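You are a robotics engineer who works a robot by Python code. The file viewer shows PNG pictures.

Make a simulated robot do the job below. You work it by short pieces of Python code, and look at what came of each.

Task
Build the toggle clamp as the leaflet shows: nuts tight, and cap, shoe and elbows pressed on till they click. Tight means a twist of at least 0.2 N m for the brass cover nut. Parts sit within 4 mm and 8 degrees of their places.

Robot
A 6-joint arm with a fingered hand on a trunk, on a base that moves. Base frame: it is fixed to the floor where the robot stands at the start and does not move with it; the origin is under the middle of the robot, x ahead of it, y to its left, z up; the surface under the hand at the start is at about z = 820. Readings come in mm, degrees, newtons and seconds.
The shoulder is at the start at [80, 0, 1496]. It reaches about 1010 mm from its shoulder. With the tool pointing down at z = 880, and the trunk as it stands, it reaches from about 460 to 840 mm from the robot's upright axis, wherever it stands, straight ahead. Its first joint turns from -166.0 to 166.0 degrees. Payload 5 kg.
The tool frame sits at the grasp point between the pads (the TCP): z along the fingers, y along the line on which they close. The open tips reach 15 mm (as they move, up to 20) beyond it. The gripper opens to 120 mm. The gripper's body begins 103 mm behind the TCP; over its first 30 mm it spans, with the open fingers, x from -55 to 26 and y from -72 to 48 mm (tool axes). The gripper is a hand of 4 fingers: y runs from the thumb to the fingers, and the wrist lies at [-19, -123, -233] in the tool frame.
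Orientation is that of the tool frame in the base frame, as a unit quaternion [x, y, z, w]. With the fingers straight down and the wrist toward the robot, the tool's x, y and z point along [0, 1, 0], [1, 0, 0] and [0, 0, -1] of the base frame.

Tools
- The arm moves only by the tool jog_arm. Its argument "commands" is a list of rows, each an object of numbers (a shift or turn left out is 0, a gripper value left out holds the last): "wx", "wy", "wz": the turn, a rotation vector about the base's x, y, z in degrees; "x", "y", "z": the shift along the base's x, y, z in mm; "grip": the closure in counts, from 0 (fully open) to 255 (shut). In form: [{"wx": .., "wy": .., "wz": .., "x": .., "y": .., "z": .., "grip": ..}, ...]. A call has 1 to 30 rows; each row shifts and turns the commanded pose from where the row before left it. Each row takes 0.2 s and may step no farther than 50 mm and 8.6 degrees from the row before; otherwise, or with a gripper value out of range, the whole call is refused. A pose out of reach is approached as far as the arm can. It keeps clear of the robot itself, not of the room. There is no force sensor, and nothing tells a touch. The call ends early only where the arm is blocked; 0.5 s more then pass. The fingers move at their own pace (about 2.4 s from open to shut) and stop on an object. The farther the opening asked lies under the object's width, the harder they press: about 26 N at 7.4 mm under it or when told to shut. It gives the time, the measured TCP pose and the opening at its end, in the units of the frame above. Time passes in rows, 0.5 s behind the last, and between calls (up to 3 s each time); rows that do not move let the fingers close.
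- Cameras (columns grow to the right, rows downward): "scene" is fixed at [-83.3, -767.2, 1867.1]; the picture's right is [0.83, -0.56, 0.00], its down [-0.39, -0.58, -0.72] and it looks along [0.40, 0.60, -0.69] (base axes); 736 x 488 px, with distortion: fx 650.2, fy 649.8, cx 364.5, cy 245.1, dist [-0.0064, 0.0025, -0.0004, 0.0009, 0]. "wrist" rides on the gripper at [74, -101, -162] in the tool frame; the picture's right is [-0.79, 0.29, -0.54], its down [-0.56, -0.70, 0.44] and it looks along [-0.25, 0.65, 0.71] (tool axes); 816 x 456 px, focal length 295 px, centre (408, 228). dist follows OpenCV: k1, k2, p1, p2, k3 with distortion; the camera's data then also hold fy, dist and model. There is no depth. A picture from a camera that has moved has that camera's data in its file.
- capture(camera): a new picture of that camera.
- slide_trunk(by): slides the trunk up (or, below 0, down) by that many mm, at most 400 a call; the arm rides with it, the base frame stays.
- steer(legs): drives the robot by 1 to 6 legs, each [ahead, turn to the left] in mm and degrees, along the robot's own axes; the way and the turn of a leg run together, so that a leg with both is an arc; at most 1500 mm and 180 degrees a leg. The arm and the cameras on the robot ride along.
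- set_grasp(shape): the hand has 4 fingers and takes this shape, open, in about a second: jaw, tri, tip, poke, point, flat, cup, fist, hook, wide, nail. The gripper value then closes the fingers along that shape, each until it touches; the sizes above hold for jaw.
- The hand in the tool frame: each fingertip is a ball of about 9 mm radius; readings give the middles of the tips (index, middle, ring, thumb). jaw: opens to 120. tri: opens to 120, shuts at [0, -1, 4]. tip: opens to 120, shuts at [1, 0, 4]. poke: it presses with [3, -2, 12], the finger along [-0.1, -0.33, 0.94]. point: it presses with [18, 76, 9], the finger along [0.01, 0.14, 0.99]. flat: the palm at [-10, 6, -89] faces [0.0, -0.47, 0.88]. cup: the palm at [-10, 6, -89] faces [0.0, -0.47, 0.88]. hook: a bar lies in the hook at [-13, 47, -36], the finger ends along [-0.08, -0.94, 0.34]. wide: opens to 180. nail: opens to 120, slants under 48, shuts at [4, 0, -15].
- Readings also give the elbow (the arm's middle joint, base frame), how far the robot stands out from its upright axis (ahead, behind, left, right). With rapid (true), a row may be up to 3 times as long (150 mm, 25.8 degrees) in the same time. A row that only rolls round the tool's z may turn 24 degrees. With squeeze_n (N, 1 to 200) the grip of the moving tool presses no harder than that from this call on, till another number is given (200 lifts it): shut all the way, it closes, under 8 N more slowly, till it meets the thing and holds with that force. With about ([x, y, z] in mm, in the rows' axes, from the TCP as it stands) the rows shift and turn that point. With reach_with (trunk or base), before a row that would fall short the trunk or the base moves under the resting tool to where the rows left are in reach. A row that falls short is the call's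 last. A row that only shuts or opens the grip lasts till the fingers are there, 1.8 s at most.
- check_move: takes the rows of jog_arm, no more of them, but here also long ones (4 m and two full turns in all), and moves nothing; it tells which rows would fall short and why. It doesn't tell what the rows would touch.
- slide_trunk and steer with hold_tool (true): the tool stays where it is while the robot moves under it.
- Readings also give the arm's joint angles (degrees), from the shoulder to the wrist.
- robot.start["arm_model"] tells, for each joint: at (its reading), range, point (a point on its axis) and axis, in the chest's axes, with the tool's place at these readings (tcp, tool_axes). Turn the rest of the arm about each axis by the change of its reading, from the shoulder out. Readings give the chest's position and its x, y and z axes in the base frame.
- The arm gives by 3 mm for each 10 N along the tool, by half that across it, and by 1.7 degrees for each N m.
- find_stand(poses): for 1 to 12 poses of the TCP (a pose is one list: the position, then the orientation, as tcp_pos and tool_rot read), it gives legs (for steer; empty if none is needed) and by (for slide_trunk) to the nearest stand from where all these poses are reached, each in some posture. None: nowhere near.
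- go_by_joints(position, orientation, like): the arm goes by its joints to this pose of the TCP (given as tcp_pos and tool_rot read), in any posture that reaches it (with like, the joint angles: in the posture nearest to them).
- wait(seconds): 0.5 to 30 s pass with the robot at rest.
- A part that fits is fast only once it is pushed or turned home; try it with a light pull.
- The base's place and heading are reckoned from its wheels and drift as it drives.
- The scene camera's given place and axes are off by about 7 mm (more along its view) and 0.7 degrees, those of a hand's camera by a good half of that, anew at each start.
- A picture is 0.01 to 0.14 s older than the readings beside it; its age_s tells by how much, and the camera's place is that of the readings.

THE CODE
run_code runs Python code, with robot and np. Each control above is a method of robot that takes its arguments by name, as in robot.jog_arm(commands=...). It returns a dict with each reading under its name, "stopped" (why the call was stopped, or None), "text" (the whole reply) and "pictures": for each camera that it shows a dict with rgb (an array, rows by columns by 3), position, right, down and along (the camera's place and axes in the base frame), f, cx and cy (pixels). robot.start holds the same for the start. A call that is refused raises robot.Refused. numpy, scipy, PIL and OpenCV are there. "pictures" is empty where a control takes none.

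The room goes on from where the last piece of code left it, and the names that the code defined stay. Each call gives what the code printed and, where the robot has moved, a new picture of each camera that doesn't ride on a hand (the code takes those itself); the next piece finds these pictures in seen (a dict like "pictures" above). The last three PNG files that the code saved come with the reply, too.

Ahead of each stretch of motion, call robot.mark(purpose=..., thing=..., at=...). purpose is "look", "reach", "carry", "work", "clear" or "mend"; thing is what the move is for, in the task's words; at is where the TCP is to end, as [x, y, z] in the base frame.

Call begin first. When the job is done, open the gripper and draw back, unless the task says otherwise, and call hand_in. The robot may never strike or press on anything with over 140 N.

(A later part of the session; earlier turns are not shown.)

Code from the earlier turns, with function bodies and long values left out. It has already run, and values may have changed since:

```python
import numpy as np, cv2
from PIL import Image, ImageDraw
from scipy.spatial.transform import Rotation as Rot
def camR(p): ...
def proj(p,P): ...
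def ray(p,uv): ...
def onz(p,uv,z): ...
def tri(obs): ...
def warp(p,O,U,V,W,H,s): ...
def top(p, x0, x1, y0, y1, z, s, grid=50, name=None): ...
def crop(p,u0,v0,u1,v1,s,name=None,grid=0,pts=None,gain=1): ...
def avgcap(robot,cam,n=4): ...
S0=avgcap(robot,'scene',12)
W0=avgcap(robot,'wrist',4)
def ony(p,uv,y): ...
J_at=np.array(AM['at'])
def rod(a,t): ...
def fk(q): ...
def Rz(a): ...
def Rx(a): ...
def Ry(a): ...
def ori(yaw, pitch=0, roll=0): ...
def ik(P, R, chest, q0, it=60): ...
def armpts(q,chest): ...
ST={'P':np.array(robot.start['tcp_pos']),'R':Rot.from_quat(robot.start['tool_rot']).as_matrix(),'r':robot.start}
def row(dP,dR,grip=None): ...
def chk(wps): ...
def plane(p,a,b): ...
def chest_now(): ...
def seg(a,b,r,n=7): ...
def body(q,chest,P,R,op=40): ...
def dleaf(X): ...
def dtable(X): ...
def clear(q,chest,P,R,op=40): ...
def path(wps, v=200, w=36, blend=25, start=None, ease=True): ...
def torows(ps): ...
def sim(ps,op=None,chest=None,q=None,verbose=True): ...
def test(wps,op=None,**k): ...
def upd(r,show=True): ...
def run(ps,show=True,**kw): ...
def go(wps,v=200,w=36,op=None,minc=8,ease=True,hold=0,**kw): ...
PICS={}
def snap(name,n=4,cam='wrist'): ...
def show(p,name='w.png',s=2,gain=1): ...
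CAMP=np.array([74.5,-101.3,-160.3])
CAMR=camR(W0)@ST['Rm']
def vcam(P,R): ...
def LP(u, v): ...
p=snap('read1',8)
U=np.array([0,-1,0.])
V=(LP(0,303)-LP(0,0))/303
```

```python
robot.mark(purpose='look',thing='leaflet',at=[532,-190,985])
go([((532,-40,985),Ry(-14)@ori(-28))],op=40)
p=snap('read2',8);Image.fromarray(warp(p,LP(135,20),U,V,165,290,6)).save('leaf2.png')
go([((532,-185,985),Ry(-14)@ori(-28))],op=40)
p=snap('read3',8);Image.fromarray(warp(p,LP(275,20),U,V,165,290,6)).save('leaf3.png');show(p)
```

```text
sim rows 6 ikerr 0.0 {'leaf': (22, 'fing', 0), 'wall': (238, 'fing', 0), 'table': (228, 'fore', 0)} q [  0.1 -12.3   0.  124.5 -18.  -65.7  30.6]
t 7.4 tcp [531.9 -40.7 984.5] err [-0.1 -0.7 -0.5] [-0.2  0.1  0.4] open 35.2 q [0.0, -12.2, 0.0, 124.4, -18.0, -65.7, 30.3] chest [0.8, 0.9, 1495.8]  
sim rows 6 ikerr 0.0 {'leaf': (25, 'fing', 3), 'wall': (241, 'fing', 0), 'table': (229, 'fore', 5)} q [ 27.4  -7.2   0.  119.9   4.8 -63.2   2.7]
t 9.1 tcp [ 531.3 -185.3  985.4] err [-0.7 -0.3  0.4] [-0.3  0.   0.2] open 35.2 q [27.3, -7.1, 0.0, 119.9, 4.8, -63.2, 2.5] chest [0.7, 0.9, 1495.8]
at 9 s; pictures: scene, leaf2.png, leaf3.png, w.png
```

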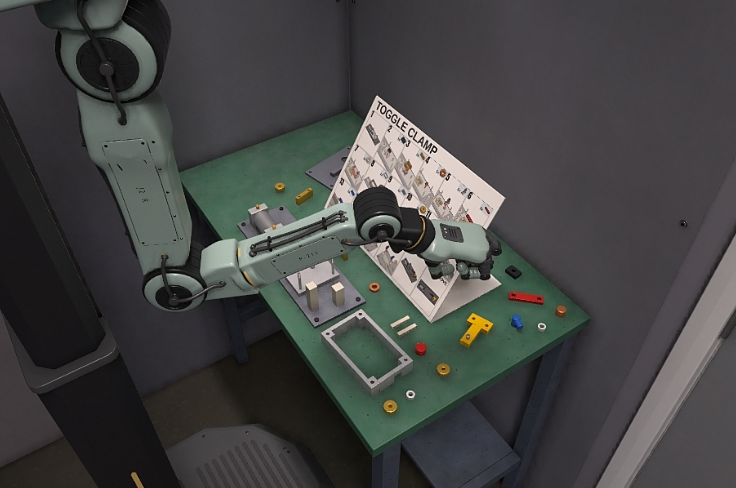

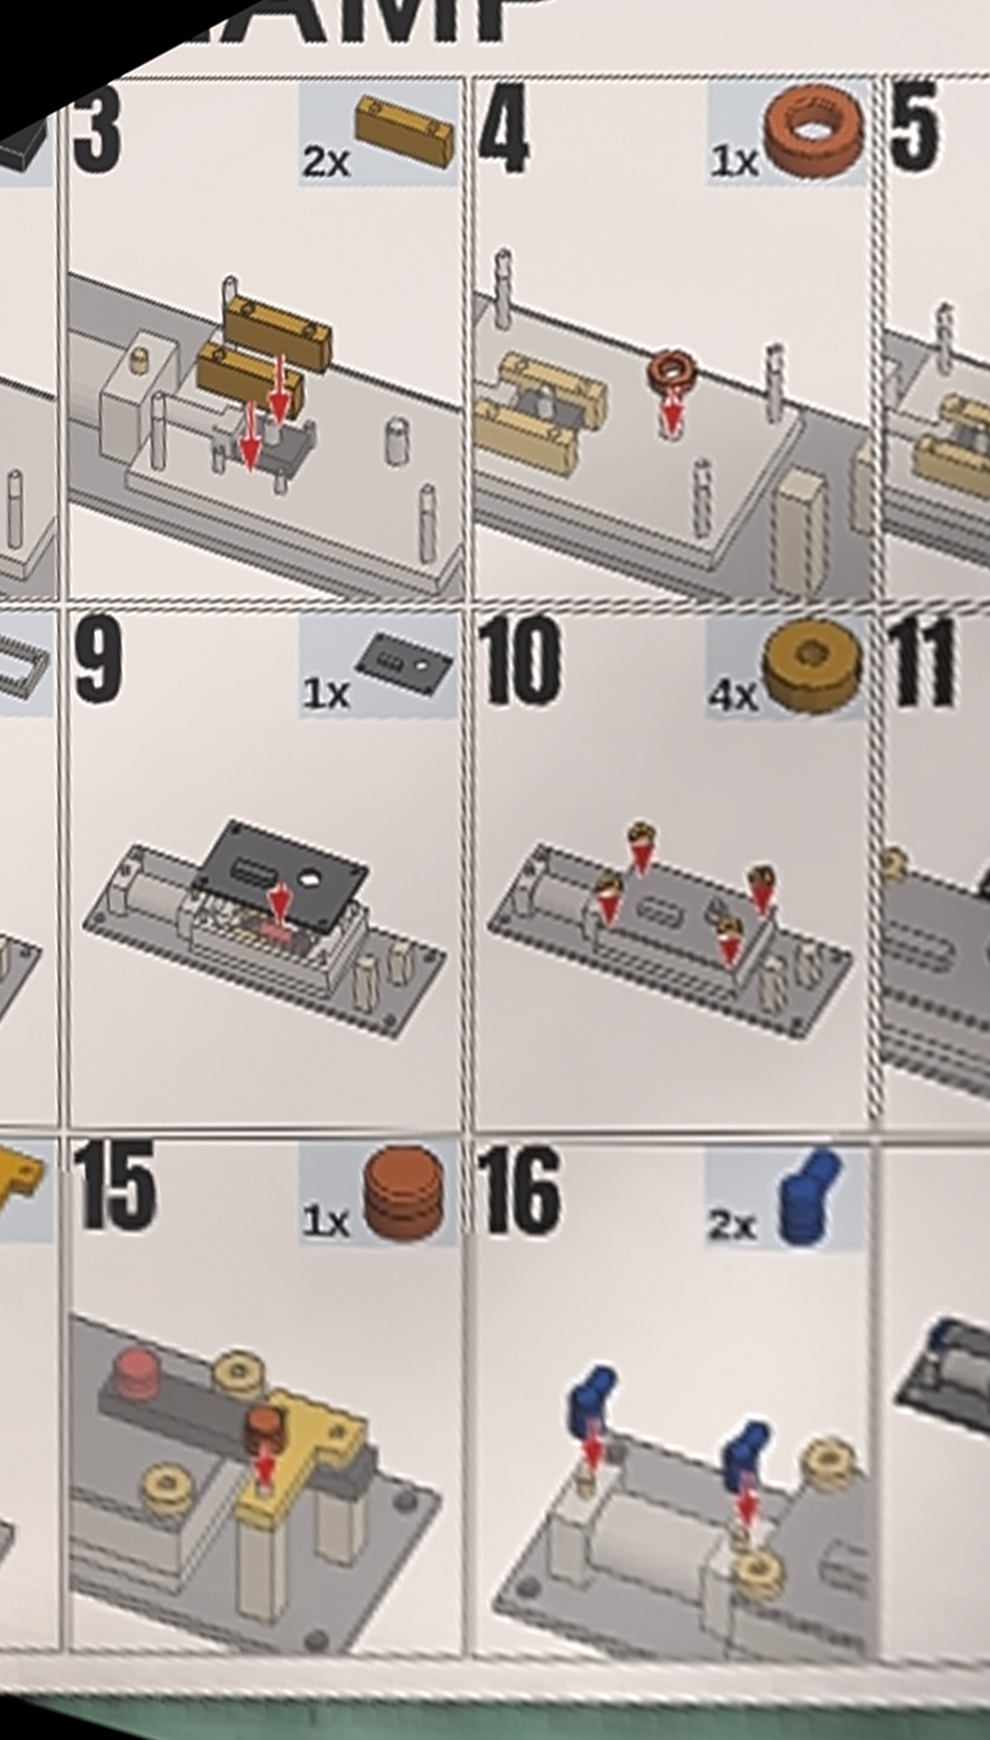

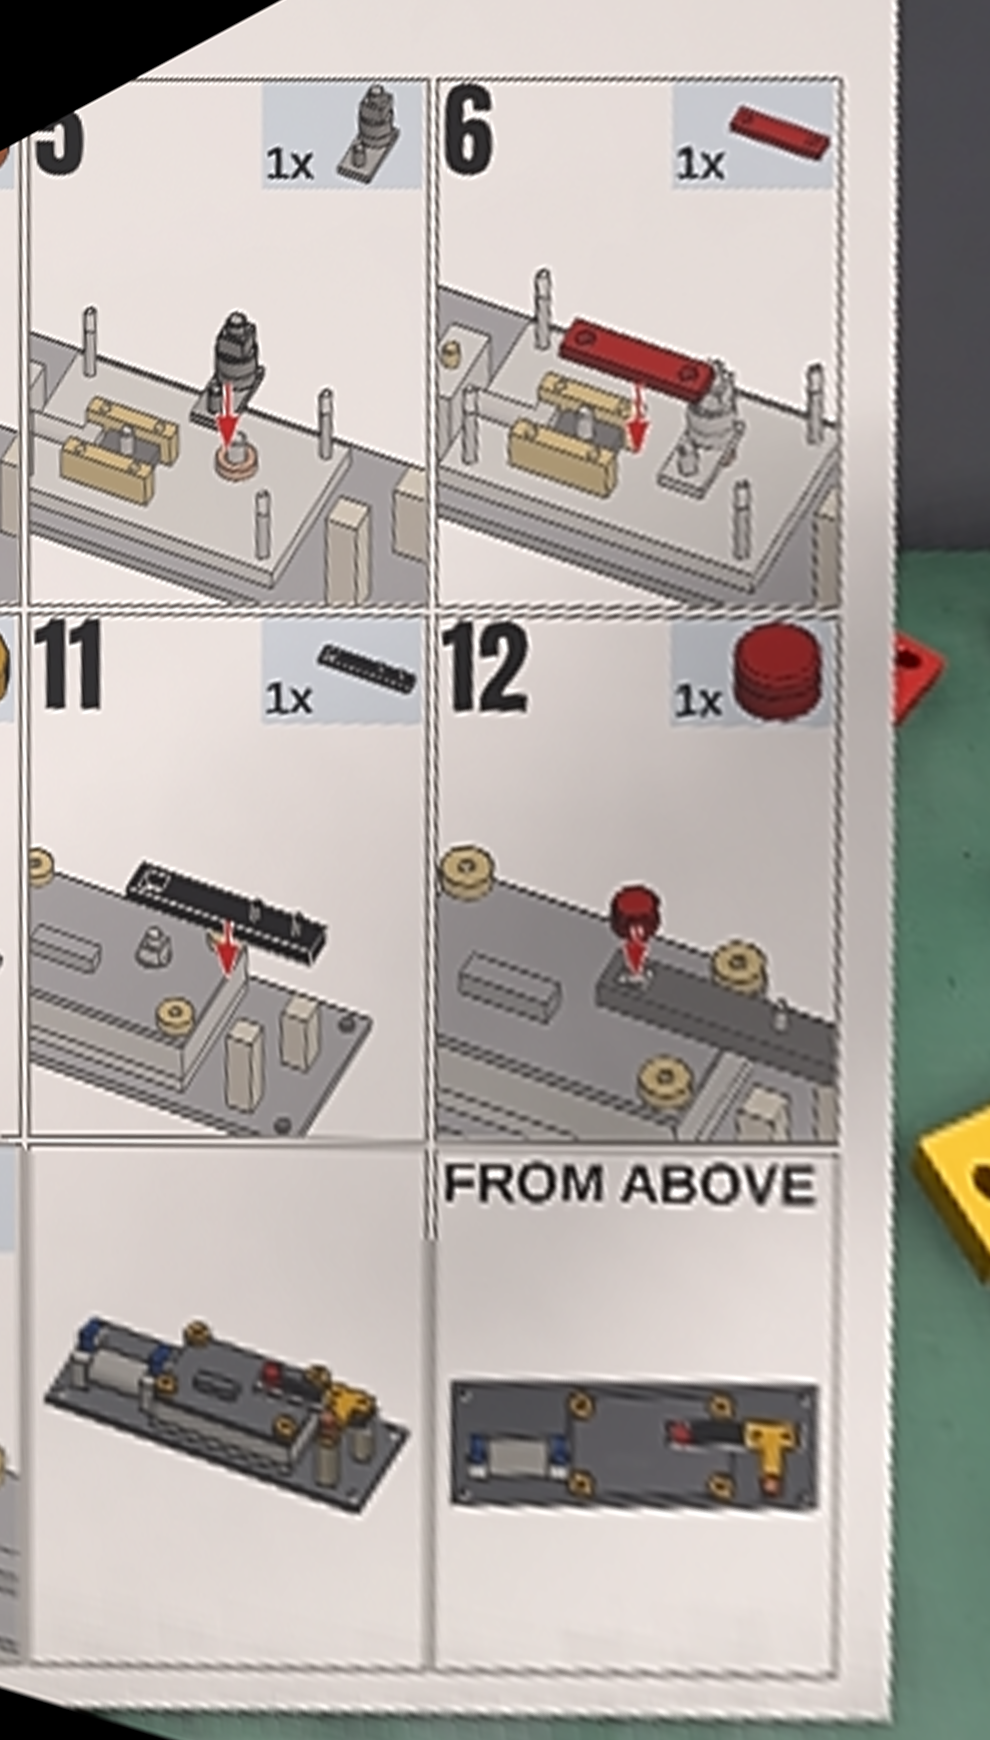

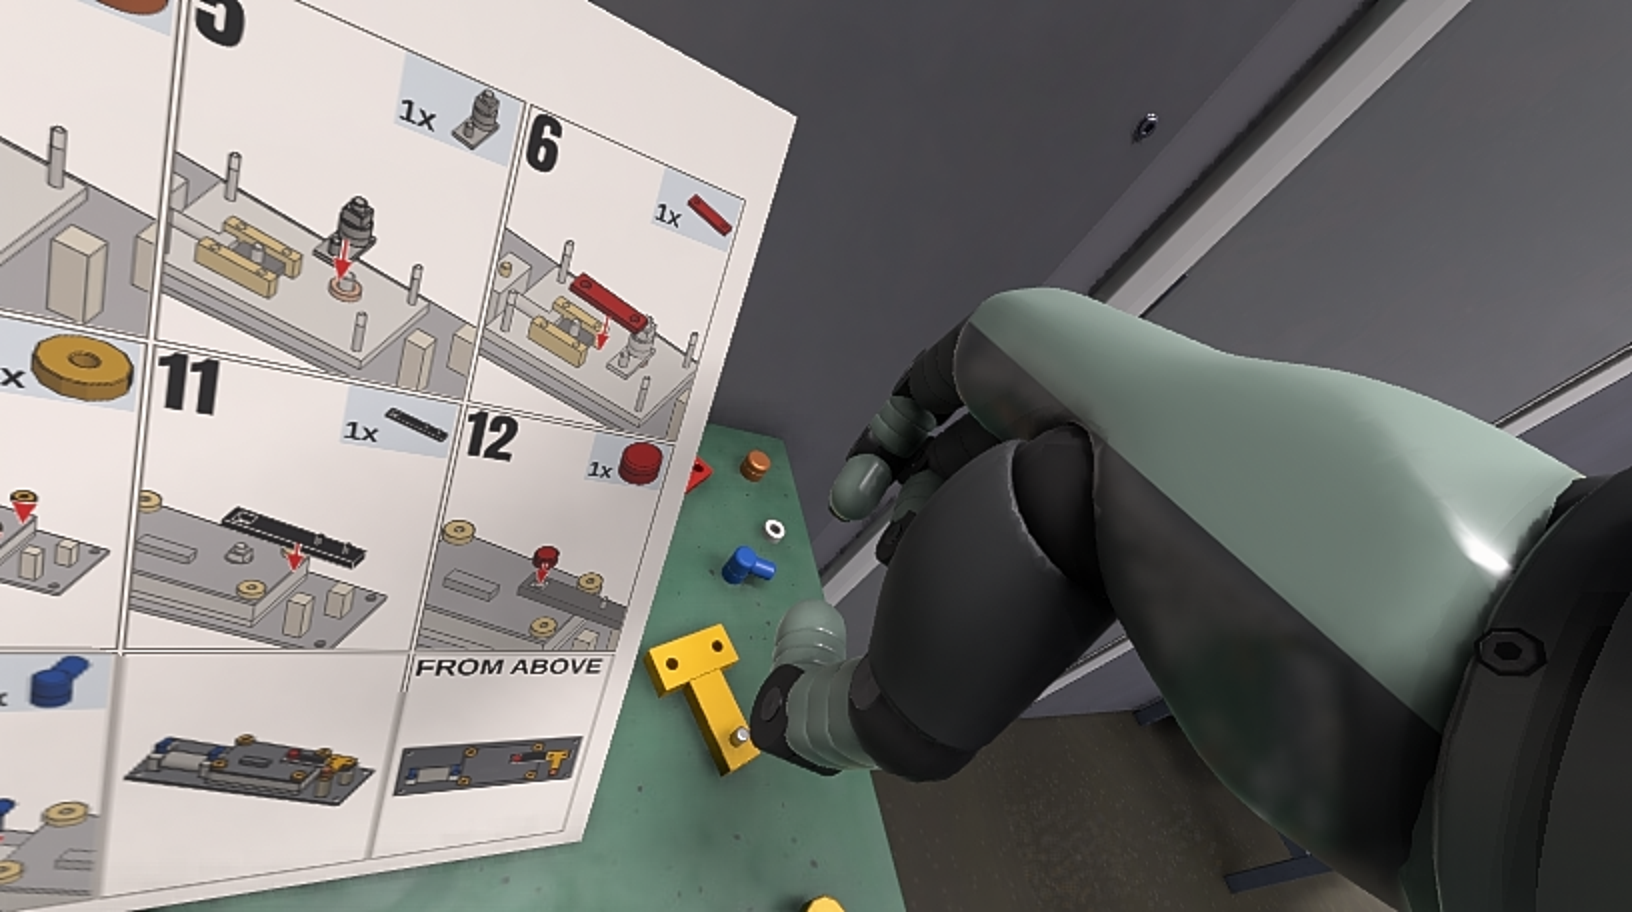

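```python
np.set_printoptions(precision=2,suppress=True,linewidth=170)
for k,p in PICS.items():
    print(k,p['Rm'].T@(p['position']-p['tcp']),np.degrees(Rot.from_matrix(camR(p)@p['Rm']@CAMR.T).as_rotvec()),p['f'],p['position'])
for i in range(3):
    c=robot.capture(camera='wrist');p=c['pictures']['wrist'];print(p['position'],np.round(p['along']*1000,1),c['taken'],c['text'])
import json,glob
f=sorted(glob.glob('pics/*wrist.json'))[-1];print(open(f).read())
r=robot.check_move(commands=[dict(x=0)]);print(r)
```

```text
W0 [  74.45 -101.3  -160.29] [-0. -0.  0.] 294.7 [ 543.   384.2 1283.7]
behind [  72.96 -100.62 -160.7 ] [-0.14  0.02 -0.08] 294.7 [ 695.4  374.1 1286.1]
read1 [  75.35 -100.98 -163.05] [-0.22  0.19 -0.18] 294.7 [ 442.6  237.2 1129.4]
read2 [  74.97 -101.39 -160.72] [-0.14 -0.06 -0.17] 294.7 [ 439.9   72.9 1127.2]
read3 [  74.47 -100.79 -161.4 ] [-0.05  0.15 -0.16] 294.7 [ 439.5  -71.7 1128.3]
[ 439.5  -71.7 1128.3] [ 618.4 -529.6 -580.5]  taken
[ 439.5  -71.7 1128.3] [ 618.4 -529.6 -580.5]  taken
[ 439.5  -71.7 1128.3] [ 618.4 -529.6 -580.5]  taken
{"position": [439.5, -71.7, 1128.3], "right": [-0.2408, -0.8309, 0.5016], "down": [-0.748, -0.1704, -0.6414], "along": [0.6184, -0.5296, -0.5805], "f": 294.7, "cx": 408.0, "cy": 228.0, "age_s": 0.076}
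{'stopped': None, 'text': 'every row is in reach\nfingertips at the last pose, as now bent (base frame): [[553.0, -196.0, 1005.0], [510.0, -194.0, 1036.0], [494.0, -211.0, 1043.0], [505.0, -170.0, 994.0]]', 'every row is in reach': '', 'fingertips at the last pose, as now bent (base frame)': [[553.0, -196.0, 1005.0], [510.0, -194.0, 1036.0], [494.0, -211.0, 1043.0], [505.0, -170.0, 994.0]], 'pictures': {}}
at 9 s; pictures: scene
```

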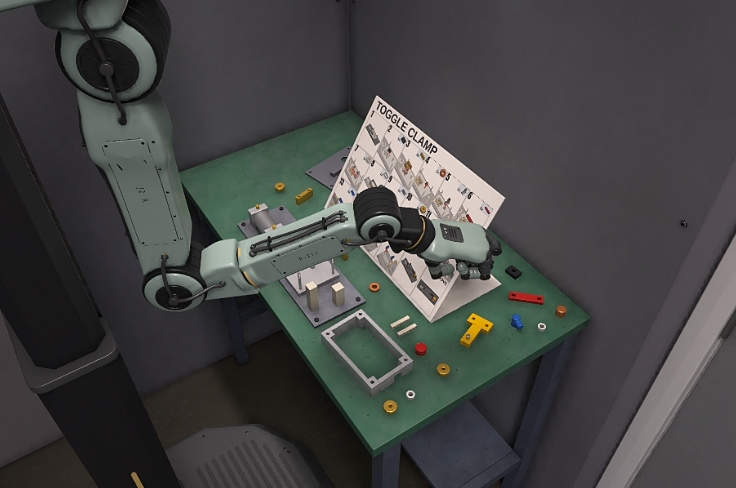

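```python
S0['name']='S0';PICS['S0']=S0
def handmask(p):
    m=np.ones((456,816),np.uint8)*255
    if p['read']['opening']>80: poly=[(405,205),(480,135),(540,135),(816,225),(816,456),(680,456),(600,400),(555,320),(480,380),(400,425),(340,430),(342,380),(400,320),(430,270),(405,235)]
    else: poly=[(405,235),(480,135),(540,135),(816,225),(816,456),(680,456),(600,400),(555,330),(490,400),(400,400),(365,375),(380,295),(405,265)]
    cv2.fillPoly(m,[np.array(poly)],0);return m
W0['read']={'opening':120}
def gray(a): 
    g=cv2.cvtColor(a,cv2.COLOR_RGB2GRAY).astype(np.float32);g=np.log(g+10);return g-cv2.GaussianBlur(g,(0,0),12)
def match(pa,pb,O,U,V,W,H,s,win=14,srch=24,n=150,q=.02,blur=0,thr=.8,ma=None,mb=None):
    A=gray(warp(pa,O,U,V,W,H,s));B=gray(warp(pb,O,U,V,W,H,s))
    if blur:A=cv2.GaussianBlur(A,(0,0),blur);B=cv2.GaussianBlur(B,(0,0),blur)
    ms=[]
    for p,m in((pa,ma),(pb,mb)):
        if m is None: m=handmask(p) if 'dist' not in p else np.ones(p['rgb'].shape[:2],np.uint8)*255
        ms.append(warp(dict(p,rgb=m),O,U,V,W,H,s)>250)
    M=cv2.erode((ms[0]&ms[1]).astype(np.uint8),np.ones((2*win+5,2*win+5)));b=win+srch+1;M[:b]=0;M[-b:]=0;M[:,:b]=0;M[:,-b:]=0
    c=cv2.goodFeaturesToTrack(A,n,q,win,mask=M,blockSize=7);out=[]
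    if c is None:return out
    for x,y in c[:,0].astype(int):
        r=cv2.matchTemplate(B[y-win-srch:y+win+srch+1,x-win-srch:x+win+srch+1],A[y-win:y+win+1,x-win:x+win+1],cv2.TM_CCOEFF_NORMED)
        j,i=np.unravel_index(r.argmax(),r.shape)
        if r[j,i]<thr or min(i,j)==0 or max(i,j)==2*srch:continue
        dx=i-srch+.5*(r[j,i-1]-r[j,i+1])/(r[j,i-1]-2*r[j,i]+r[j,i+1]);dy=j-srch+.5*(r[j-1,i]-r[j+1,i])/(r[j-1,i]-2*r[j,i]+r[j+1,i])
        f=lambda x,y:np.asarray(O)+x/s*np.asarray(U)+y/s*np.asarray(V)
        out.append((proj(pa,f(x,y)),proj(pb,f(x+dx,y+dy)),np.array([dx,dy])/s))
    return out
ML=[];MT=[]
for a,b in [('read1','read2'),('read2','read3'),('read1','read3'),('W0','read1'),('W0','read2')]:
    m=match(PICS[a],PICS[b],LP(-20,-20),U,V,472,345,2,blur=1);ML+=[(a,b,x[0],x[1]) for x in m];print(a,b,len(m),np.median([x[2] for x in m],0) if m else '')
for a,b in [('W0','behind'),('W0','read1'),('behind','read1'),('W0','read2'),('read1','read2'),('read2','read3'),('behind','read2')]:
    m=match(PICS[a],PICS[b],[800,620,820],[0,-1,0],[-1,0,0],950,560,1.2,win=10,srch=14,blur=1,q=.002,n=300,thr=.85);MT+=[(a,b,x[0],x[1]) for x in m];print('T',a,b,len(m),np.median([x[2] for x in m],0) if m else '')
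ims=[top(PICS[k],380,830,-340,620,820,.85) for k in ['W0','behind','read1','read2','read3','S0']]
w,h=ims[0].size;M=Image.new('RGB',(2*w,3*h))
for i,im in enumerate(ims):M.paste(im,((i%2)*w,(i//2)*h))
M.save('top.png')
```

```text
read1 read2 44 [-1.87  1.06]
read2 read3 58 [-2.23  0.31]
read1 read3 3 [-8.87 -0.38]
W0 read1 54 [ 0.73 -4.25]
W0 read2 23 [-3.66 -3.31]
T W0 behind 42 [5.44 2.84]
T W0 read1 20 [ 0.98 -2.69]
T behind read1 25 [-2.13 -7.29]
T W0 read2 1 [ 3.07 -2.52]
T read1 read2 21 [-4.34 -0.74]
T read2 read3 10 [-5.54  3.38]
T behind read2 5 [-10.2  -10.07]
at 9 s; pictures: top.png
```

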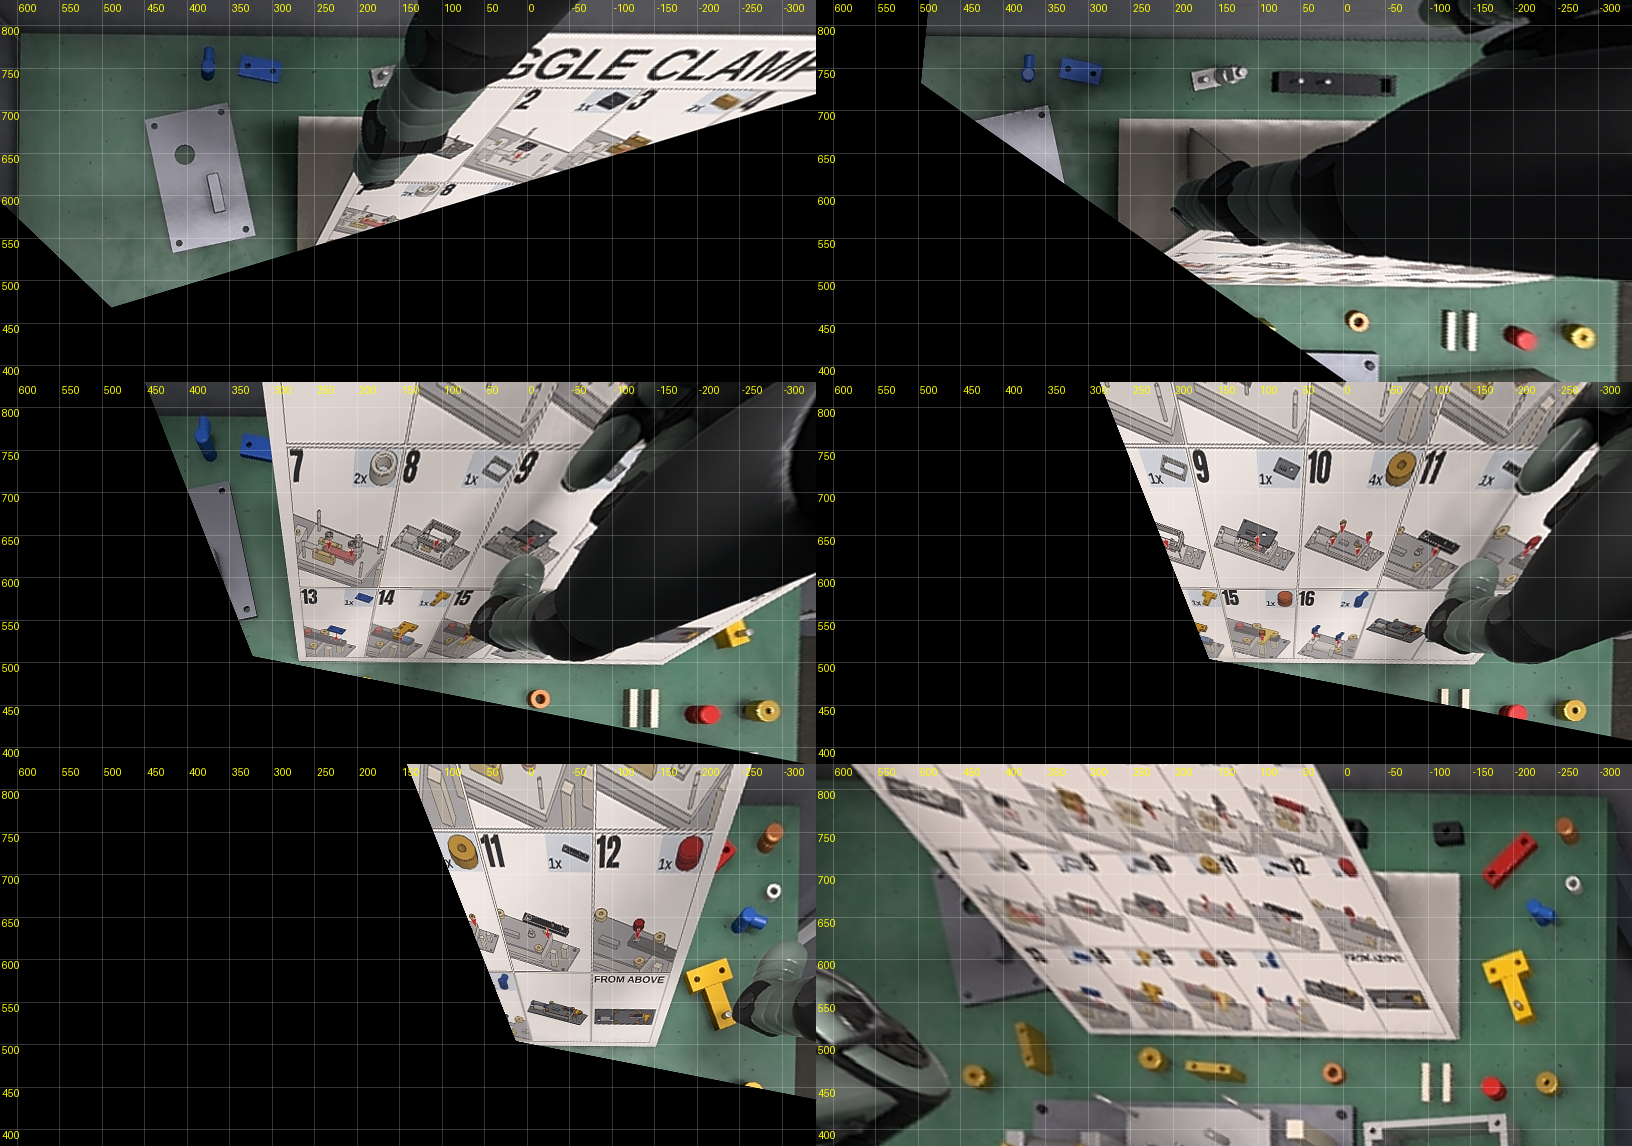

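```python
from scipy.optimize import least_squares
def corr(p,m,d=np.zeros(6)):
    # m: mount correction in camera axes (t mm, r deg); d: per view correction (same axes)
    M=camR(p);M=Rot.from_matrix(M).as_matrix();x=np.asarray(m)+d
    M2=Rot.from_rotvec(np.radians(x[3:])).as_matrix().T@M
    return dict(p,position=p['position']+x[:3]@M,right=M2[0],down=M2[1],along=M2[2])
def onplane(p,uv,O,n):
    d=ray(p,uv);t=((O-p['position'])@n)/(d@n);return p['position']+d*np.asarray(t)[...,None]
def group(M):
    G={}
    for a,b,x,y in M:G.setdefault((a,b),[]).append(np.r_[x,y])
    return {k:np.array(v) for k,v in G.items()}
def tri2(pa,ua,pb,ub):
    da,db=ray(pa,ua),ray(pb,ub);w=pa['position']-pb['position'];b=(da*db).sum(-1);d=da@w;e=db@w
    s=(b*e-d)/(1-b*b);t=(e-b*d)/(1-b*b);A=pa['position']+da*s[:,None];B=pb['position']+db*t[:,None]
    n=np.cross(da,db);n/=np.linalg.norm(n,axis=1,keepdims=True)
    return (A+B)/2,((A-B)*n).sum(1)/np.hypot(s/pa['f'],t/pb['f'])
VW=['W0','behind','read1','read2','read3']
def unpack(x):
    C={k:corr(PICS[k],x[:6],x[16+6*i:22+6*i]) for i,k in enumerate(VW)};C['S0']=corr(S0,x[6:12])
    n=Rz(x[13])@Ry(x[14])@np.array([-.865,0,.502]);n/=np.linalg.norm(n)
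    return C,LP(215,150)+x[12]*n,n,820+x[15]
def res(x):
    C,O,n,tz=unpack(x);r=[]
    for (a,b),g in GL.items(): r.append(((proj(C[b],onplane(C[a],g[:,:2],O,n))-g[:,2:])/.4).ravel())
    for (a,b),g in GT.items():
        X,e=tri2(C[a],g[:,:2],C[b],g[:,2:]);r+=[e/.3,(X[:,2]-tz)/3]
    r=np.concatenate(r);r=np.sign(r)*np.sqrt(2*np.log1p(r*r/2))
    return np.r_[r,x[:3]/3,x[3:6]/.4,x[6:9]/7,x[9:12]/.7,x[15]/10,x[12:15]/50,(x[16:].reshape(-1,6)/np.array([.5,.5,.5,.1,.1,.1])).ravel()]
GL,GT=group(ML),group(MT)
x=least_squares(res,np.zeros(16+6*len(VW)),x_scale=1).x
for it in range(2):
    C,O,n,tz=unpack(x);Uu=np.cross([0,0,1],n);Uu/=np.linalg.norm(Uu);Uu*=np.sign(-Uu[1]);Vv=np.cross(Uu,n);Vv*=np.sign(-Vv[2]);OL=O-215*Uu-150*Vv
    ML=[];MT=[]
    for a,b in [('read1','read2'),('read2','read3'),('W0','read1'),('W0','read2')]:
        ML+=[(a,b,k[0],k[1]) for k in match(C[a],C[b],OL-20*Uu-20*Vv,Uu,Vv,472,345,2,blur=1,srch=6,thr=.85)]
    for a in ['read1','read2','read3']:
        ML+=[(a,'S0',k[0],k[1]) for k in match(C[a],C['S0'],OL-40*Uu-40*Vv,Uu,Vv,512,385,1,blur=1.6,srch=25 if it==0 else 5,thr=.75,n=60)]
    for a,b in [('W0','behind'),('W0','read1'),('behind','read1'),('read1','read2'),('read2','read3'),('behind','read2'),('behind','S0'),('read1','S0'),('read3','S0'),('W0','S0')]:
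        MT+=[(a,b,k[0],k[1]) for k in match(C[a],C[b],[820,640,tz],[0,-1,0],[-1,0,0],990,600,1.2,win=10,srch=(30 if b=='S0' and it==0 else 7),blur=1.2,q=.002,n=300,thr=.85)]
    GL,GT=group(ML),group(MT);s=least_squares(res,x);x=s.x
    sd=np.sqrt(np.diag(np.linalg.inv(s.jac.T@s.jac)))
    print({k:len(v) for k,v in GL.items()},{k:len(v) for k,v in GT.items()})
    print('mount',x[:6],sd[:6],'\nscene',x[6:12],sd[6:12],'\nplane',x[12:16],sd[12:16]);print(x[16:].reshape(-1,6))
C,O,n,tz=unpack(x)
for (a,b),g in GL.items(): print(a,b,np.median(np.abs(proj(C[b],onplane(C[a],g[:,:2],O,n))-g[:,2:]),0))
print('TR',onplane(C['read3'],(398,58),O,n),'BR',onplane(C['read3'],(291,421),O,n),'BL',onplane(C['read1'],(120,446),O,n),'TL',onplane(C['S0'],(376.5,95),O,n),tz)
top(C['S0'],220,820,-340,620,tz,1.7,name='top.png')
```

```text
{('read1', 'read2'): 43, ('read2', 'read3'): 52, ('W0', 'read1'): 52, ('W0', 'read2'): 19, ('read1', 'S0'): 60, ('read2', 'S0'): 56, ('read3', 'S0'): 52} {('W0', 'behind'): 45, ('W0', 'read1'): 21, ('behind', 'read1'): 26, ('read1', 'read2'): 14, ('read2', 'read3'): 28, ('behind', 'read2'): 8, ('behind', 'S0'): 86, ('read1', 'S0'): 41, ('read3', 'S0'): 31, ('W0', 'S0'): 22}
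mount [ 1.74  3.7  -3.   -0.15 -0.55  0.  ] [1.38 1.48 1.76 0.09 0.09 0.09] 
scene [ 7.5   3.12 10.18 -0.53 -0.36  0.01] [2.82 2.55 2.79 0.08 0.11 0.09] 
plane [ 6.67 -0.24 -0.12  3.64] [1.47 0.1  0.1  2.17]
[[ 0.5  -0.15 -0.34  0.1  -0.02  0.02]
 [ 0.08  0.15  0.28 -0.   -0.07 -0.09]
 [-0.69  0.4  -0.09 -0.05 -0.   -0.02]
 [ 0.28 -0.74  0.03 -0.15 -0.06 -0.01]
 [-0.12  0.44  0.03  0.09  0.12  0.1 ]]
{('read1', 'read2'): 43, ('read2', 'read3'): 52, ('W0', 'read1'): 52, ('W0', 'read2'): 20, ('read1', 'S0'): 58, ('read2', 'S0'): 52, ('read3', 'S0'): 51} {('W0', 'behind'): 49, ('W0', 'read1'): 18, ('behind', 'read1'): 28, ('read1', 'read2'): 17, ('read2', 'read3'): 21, ('behind', 'read2'): 10, ('behind', 'S0'): 27, ('read1', 'S0'): 17, ('read3', 'S0'): 16, ('W0', 'S0'): 15}
mount [ 1.49  3.78 -2.91 -0.12 -0.51  0.07] [1.38 1.48 1.76 0.09 0.09 0.09] 
scene [ 7.1   3.58 11.65 -0.5  -0.34  0.02] [2.73 2.43 2.79 0.07 0.11 0.09] 
plane [ 6.51 -0.29 -0.2   4.33] [1.47 0.1  0.1  2.17]
[[ 0.44 -0.11 -0.33  0.12  0.03 -0.02]
 [ 0.21  0.09  0.18 -0.02 -0.05 -0.06]
 [-0.85  0.3  -0.04 -0.05  0.03 -0.01]
 [ 0.22 -0.68 -0.05 -0.14 -0.06 -0.  ]
 [ 0.01  0.51  0.16  0.09  0.03  0.09]]
read1 read2 [0.09 0.06]
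read2 read3 [0.11 0.07]
W0 read1 [0.05 0.06]
W0 read2 [0.12 0.15]
read1 S0 [0.04 0.05]
read2 S0 [0.05 0.05]
read3 S0 [0.07 0.06]
TR [ 642.02 -150.23 1082.54] BR [ 491.55 -148.98  821.16] BL [495.63 271.11 824.56] TL [ 644.94  268.04 1083.93] 824.3257220636647
at 9 s; pictures: top.png
```

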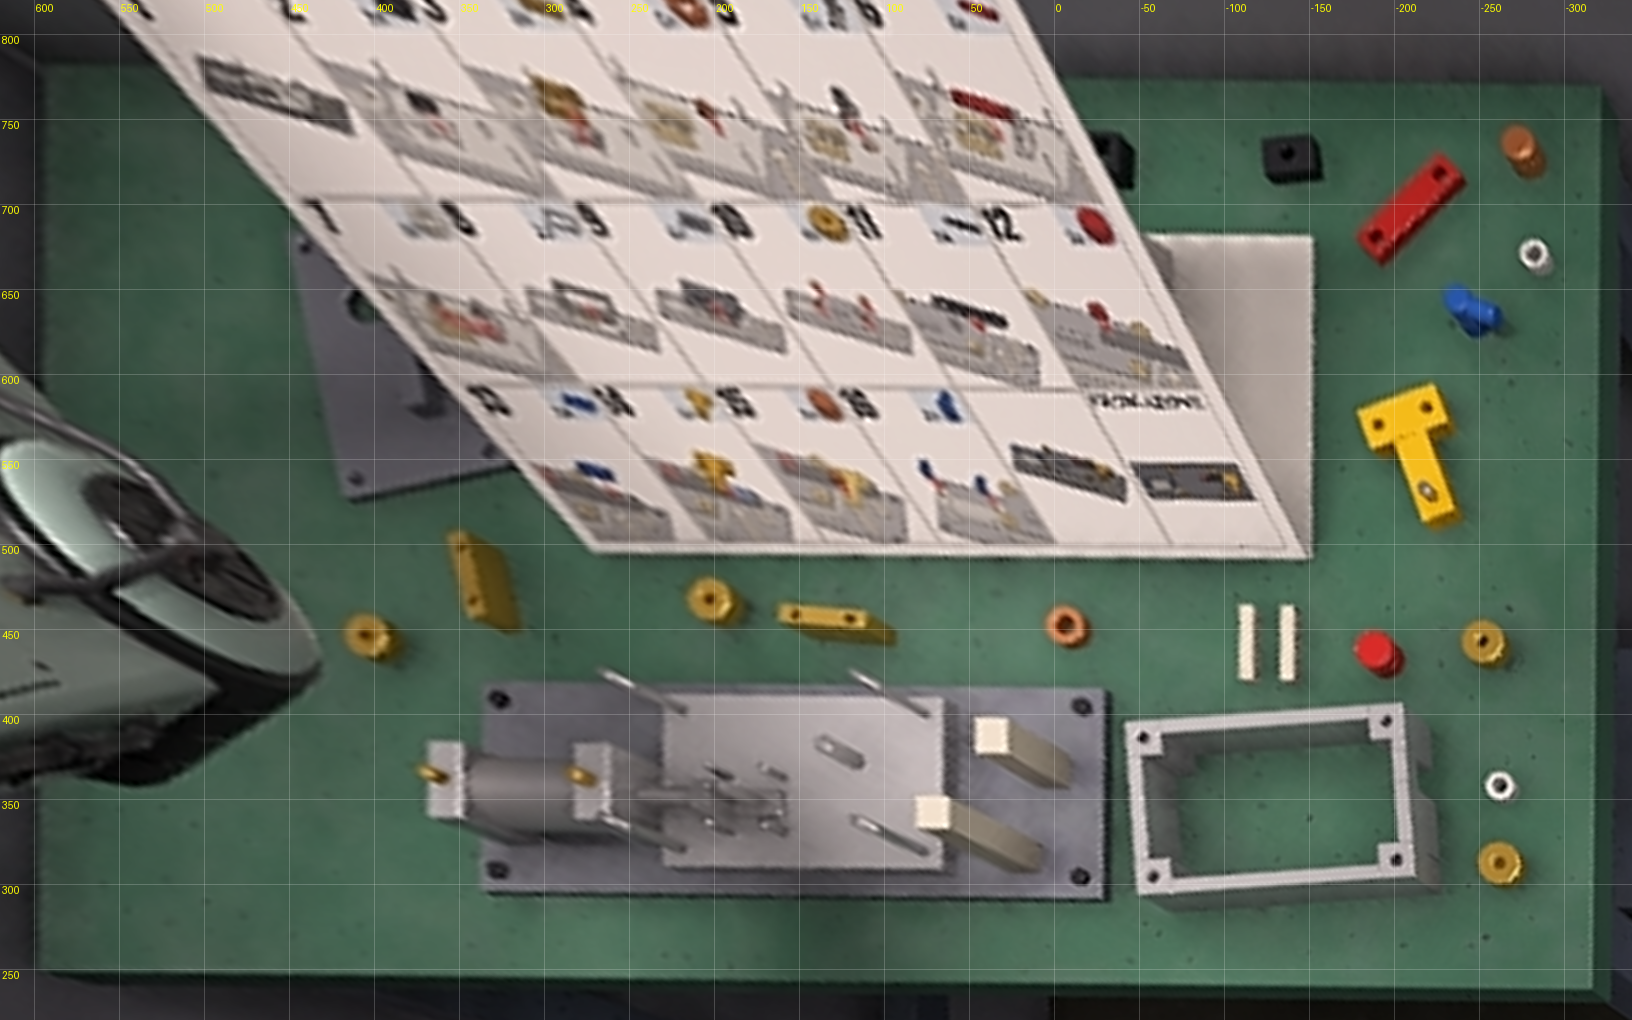

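```python
XC=x.copy();MOUNT=x[:6].copy();SC=x[6:12].copy()
print('screw',tri([(C['S0'],(684,223)),(C['read1'],(666,143)),(C['read3'],(574,63)),(C['behind'],(617,147))]))
def inter(l):
    A=[];b=[]
    for p,uv in l:
        d=ray(p,uv)[:2];nn=np.array([-d[1],d[0]]);nn/=np.linalg.norm(nn);A.append(nn);b.append(nn@p['position'][:2])
    return np.linalg.lstsq(np.array(A),np.array(b),rcond=None)[0]
print('corner',inter([(C['W0'],(165,80)),(C['S0'],(349.5,80))]))
def overlay(p,rd,name,box,s=4):
    ch=np.r_[rd['chest position'],0];q=np.array(rd['joint angles']);P=np.array(rd['tcp_pos']);R=Rot.from_quat(rd['tool_rot']).as_matrix()
    im=crop(p,*box,s,gain=1.5);d=ImageDraw.Draw(im,'RGBA');B=body(q,ch,P,R,rd['opening'])
    for k in B:
        for X,r in B[k]:
            uv=(proj(p,X)-box[:2]+.5)*s;rr=r*p['f']/((X-p['position'])@p['along'])*s
            d.ellipse([uv[0]-rr,uv[1]-rr,uv[0]+rr,uv[1]+rr],outline=(255,0,0,130) if k!='cam' else (0,255,255,200))
    im.save(name)
S1=corr(avgcap(robot,'scene',6),SC)
overlay(S1,ST['r'],'a.png',(130,150,520,330))
fs=sorted(glob.glob('pics/*scene.png'));print(fs[14:])
overlay(C['S0'],robot.start,'b.png',(200,0,440,200),5)
crop(PICS['behind'],490,360,610,456,10,'c.png')
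```

```text
screw (array([ 775.65, -411.15, 1147.38]), [array([-0.1,  0.7]), array([ 0.7, -1. ]), array([-0.7,  0.3]), array([-0. ,  0.2])])
corner [788.31 607.38]
['pics/015_scene.png', 'pics/029_scene.png', 'pics/032_scene.png', 'pics/040_scene.png', 'pics/051_scene.png', 'pics/072_scene.png', 'pics/077_scene.png', 'pics/078_scene.png', 'pics/079_scene.png', 'pics/080_scene.png', 'pics/081_scene.png', 'pics/082_scene.png', 'pics/083_scene.png']
at 9 s; pictures: a.png, b.png, c.png
```

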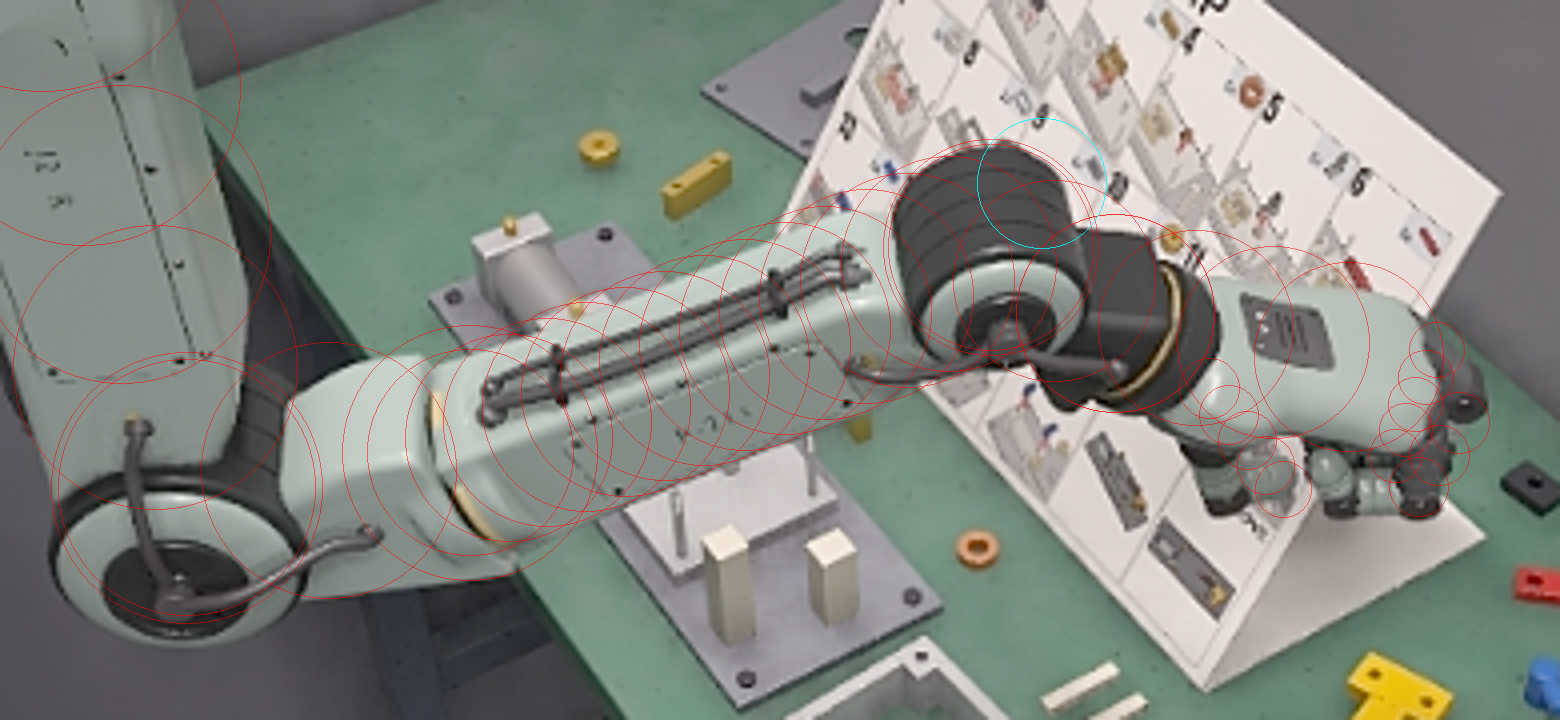

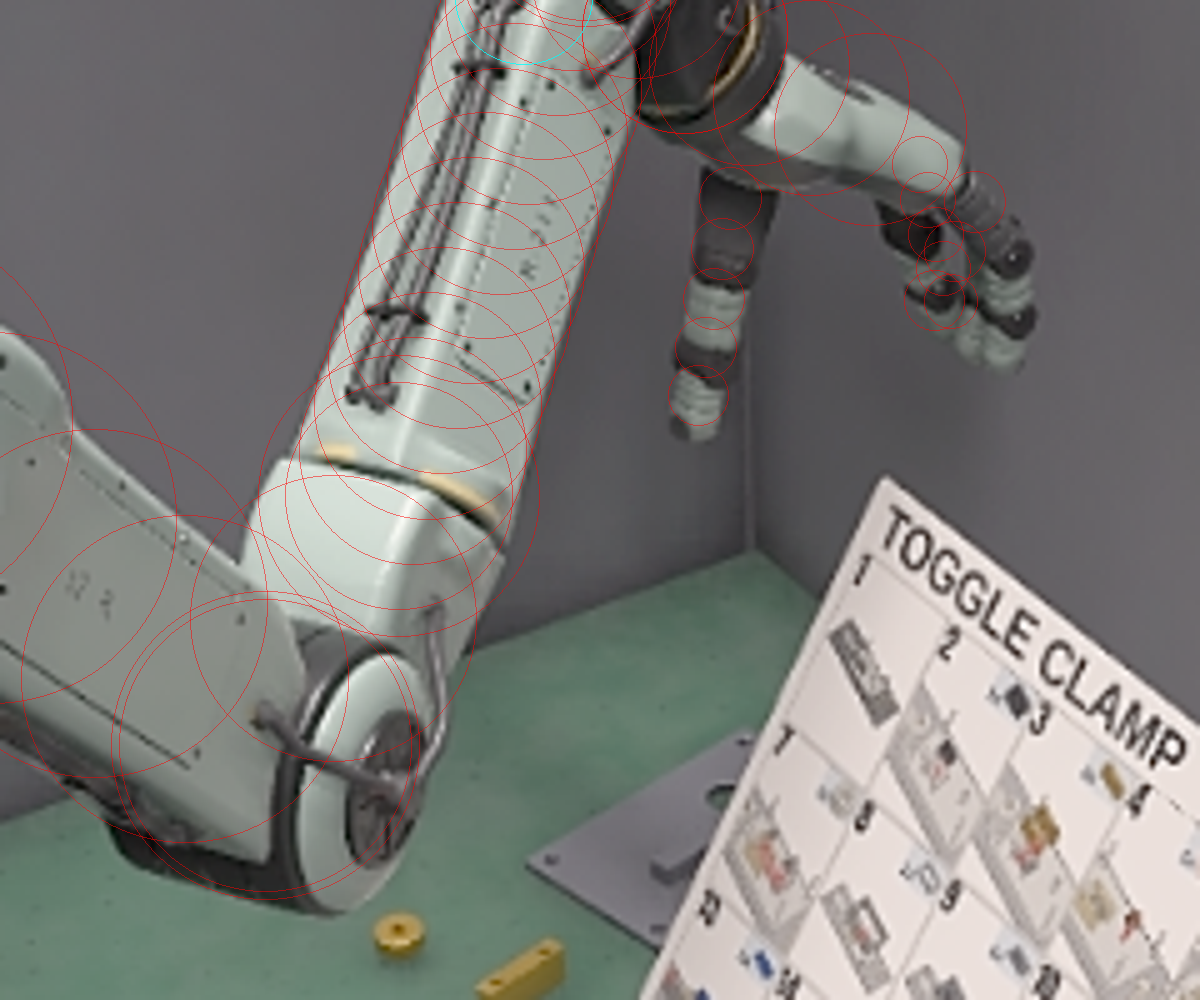

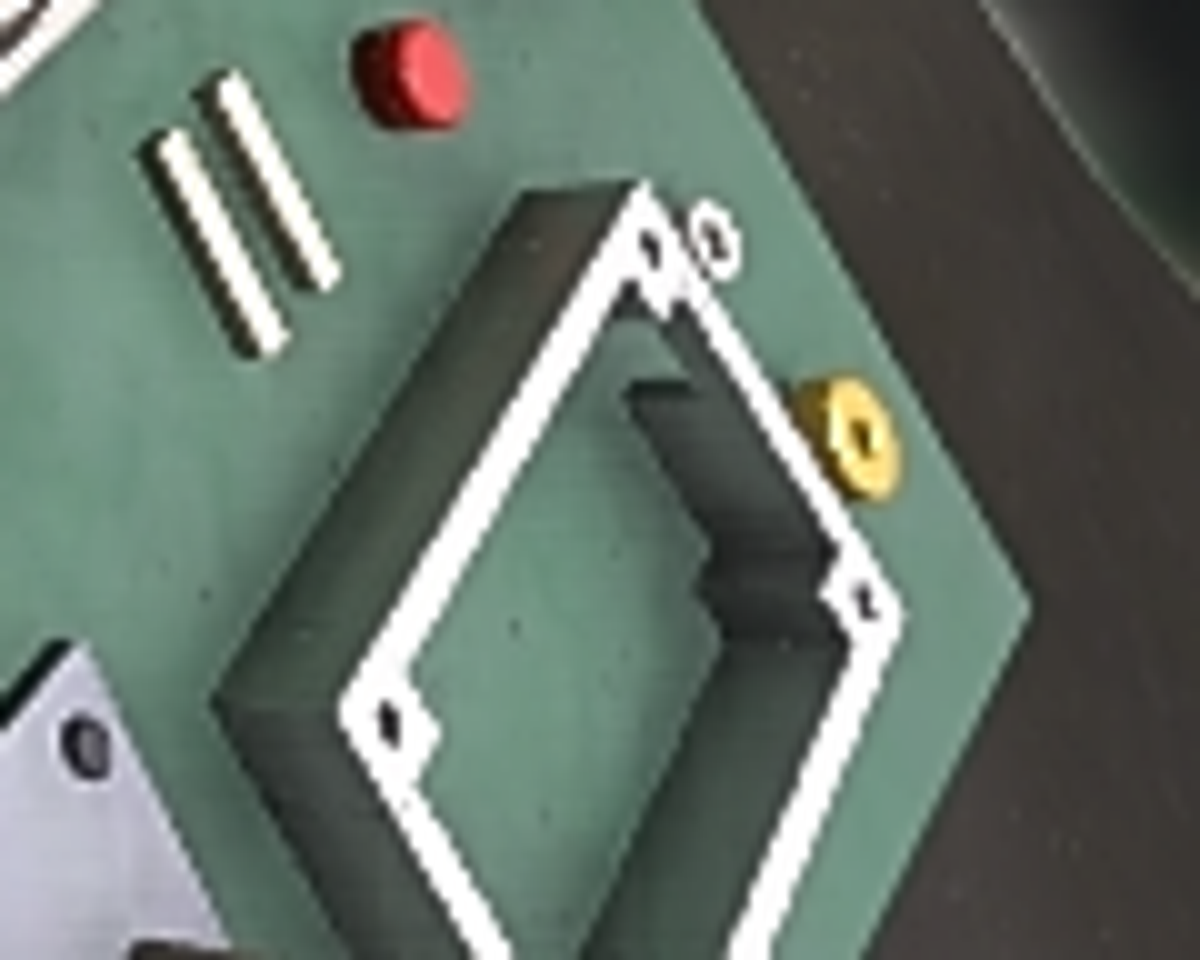

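```python
CAMP=np.array([74.4,-101,-161.3])
CAMR=Rot.from_matrix(np.array([camR(p)@p['Rm'] for k,p in PICS.items() if k!='S0'])).mean().as_matrix()
def toolcam(p):
    c=corr(dict(p,position=CAMP,right=CAMR[0],down=CAMR[1],along=CAMR[2]),MOUNT);return c
def side(p,xp,y0=-100,y1=100,z0=-150,z1=20,s=5,tips=None,gain=2):
    a=warp(p,[xp,y0,z0],[0,1,0],[0,0,1],y1-y0,z1-z0,s);a=(255*(a/255.)**(1/gain)).astype(np.uint8)
    im=Image.fromarray(a);d=ImageDraw.Draw(im,'RGBA')
    for y in range(y0,y1,20): d.line([((y-y0)*s,0),((y-y0)*s,im.height)],fill=(0,255,255,60));d.text(((y-y0)*s+2,2),str(y),fill=(255,255,0))
    for z in range(z0+10,z1,20): d.line([(0,(z-z0)*s),(im.width,(z-z0)*s)],fill=(0,255,255,60));d.text((2,(z-z0)*s),str(z),fill=(255,255,0))
    return im
tc=toolcam(PICS['read3']);print(tc['position'])
side(tc,3,s=6).save('a.png')
tips=np.array(ST['r']['fingertips']);print(tips)
def ball(c,X,r,n=40):
    d=X-c['position'];d/=np.linalg.norm(d);a=np.cross(d,[0,0,1]);a/=np.linalg.norm(a);b=np.cross(d,a);t=np.linspace(0,2*np.pi,n)
    return proj(c,X+r*(np.outer(np.cos(t),a)+np.outer(np.sin(t),b)))
tc=toolcam(PICS['read2'])
crop(tc,360,180,500,400,6,'b.png',pts=np.r_[ball(tc,tips[0],9),ball(tc,tips[3],9),ball(tc,tips[1],9)],gain=1.8)
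ims=[]
for f,k in [('029','behind'),('040','read1'),('083','read3')]:
    p=dict(S1,rgb=np.array(Image.open('pics/%s_scene.png'%f).convert('RGB')));P,R=PICS[k]['tcp'],PICS[k]['Rm'];c=proj(p,P+R@np.array([0,-30,-100]))
    pts=proj(p,P+np.array(PICS[k]['read']['fingertips']+[[-19,-123,-233],[74,-101,-162]])@R.T)
    ims.append(crop(p,c[0]-85,c[1]-60,c[0]+75,c[1]+70,5,pts=pts,gain=1.6))
M=Image.new('RGB',(1600,1300))
for i,im in enumerate(ims):M.paste(im,((i%2)*800,(i//2)*650))
M.save('c.png')
```

```text
[  71.84 -105.12 -162.51]
[[  3.3  26.6 -15.2]
 [-11.6  -3.6 -55.5]
 [-32.9  -8.1 -65.4]
 [  2.7 -27.2 -15.7]]
at 9 s; pictures: a.png, b.png, c.png
```

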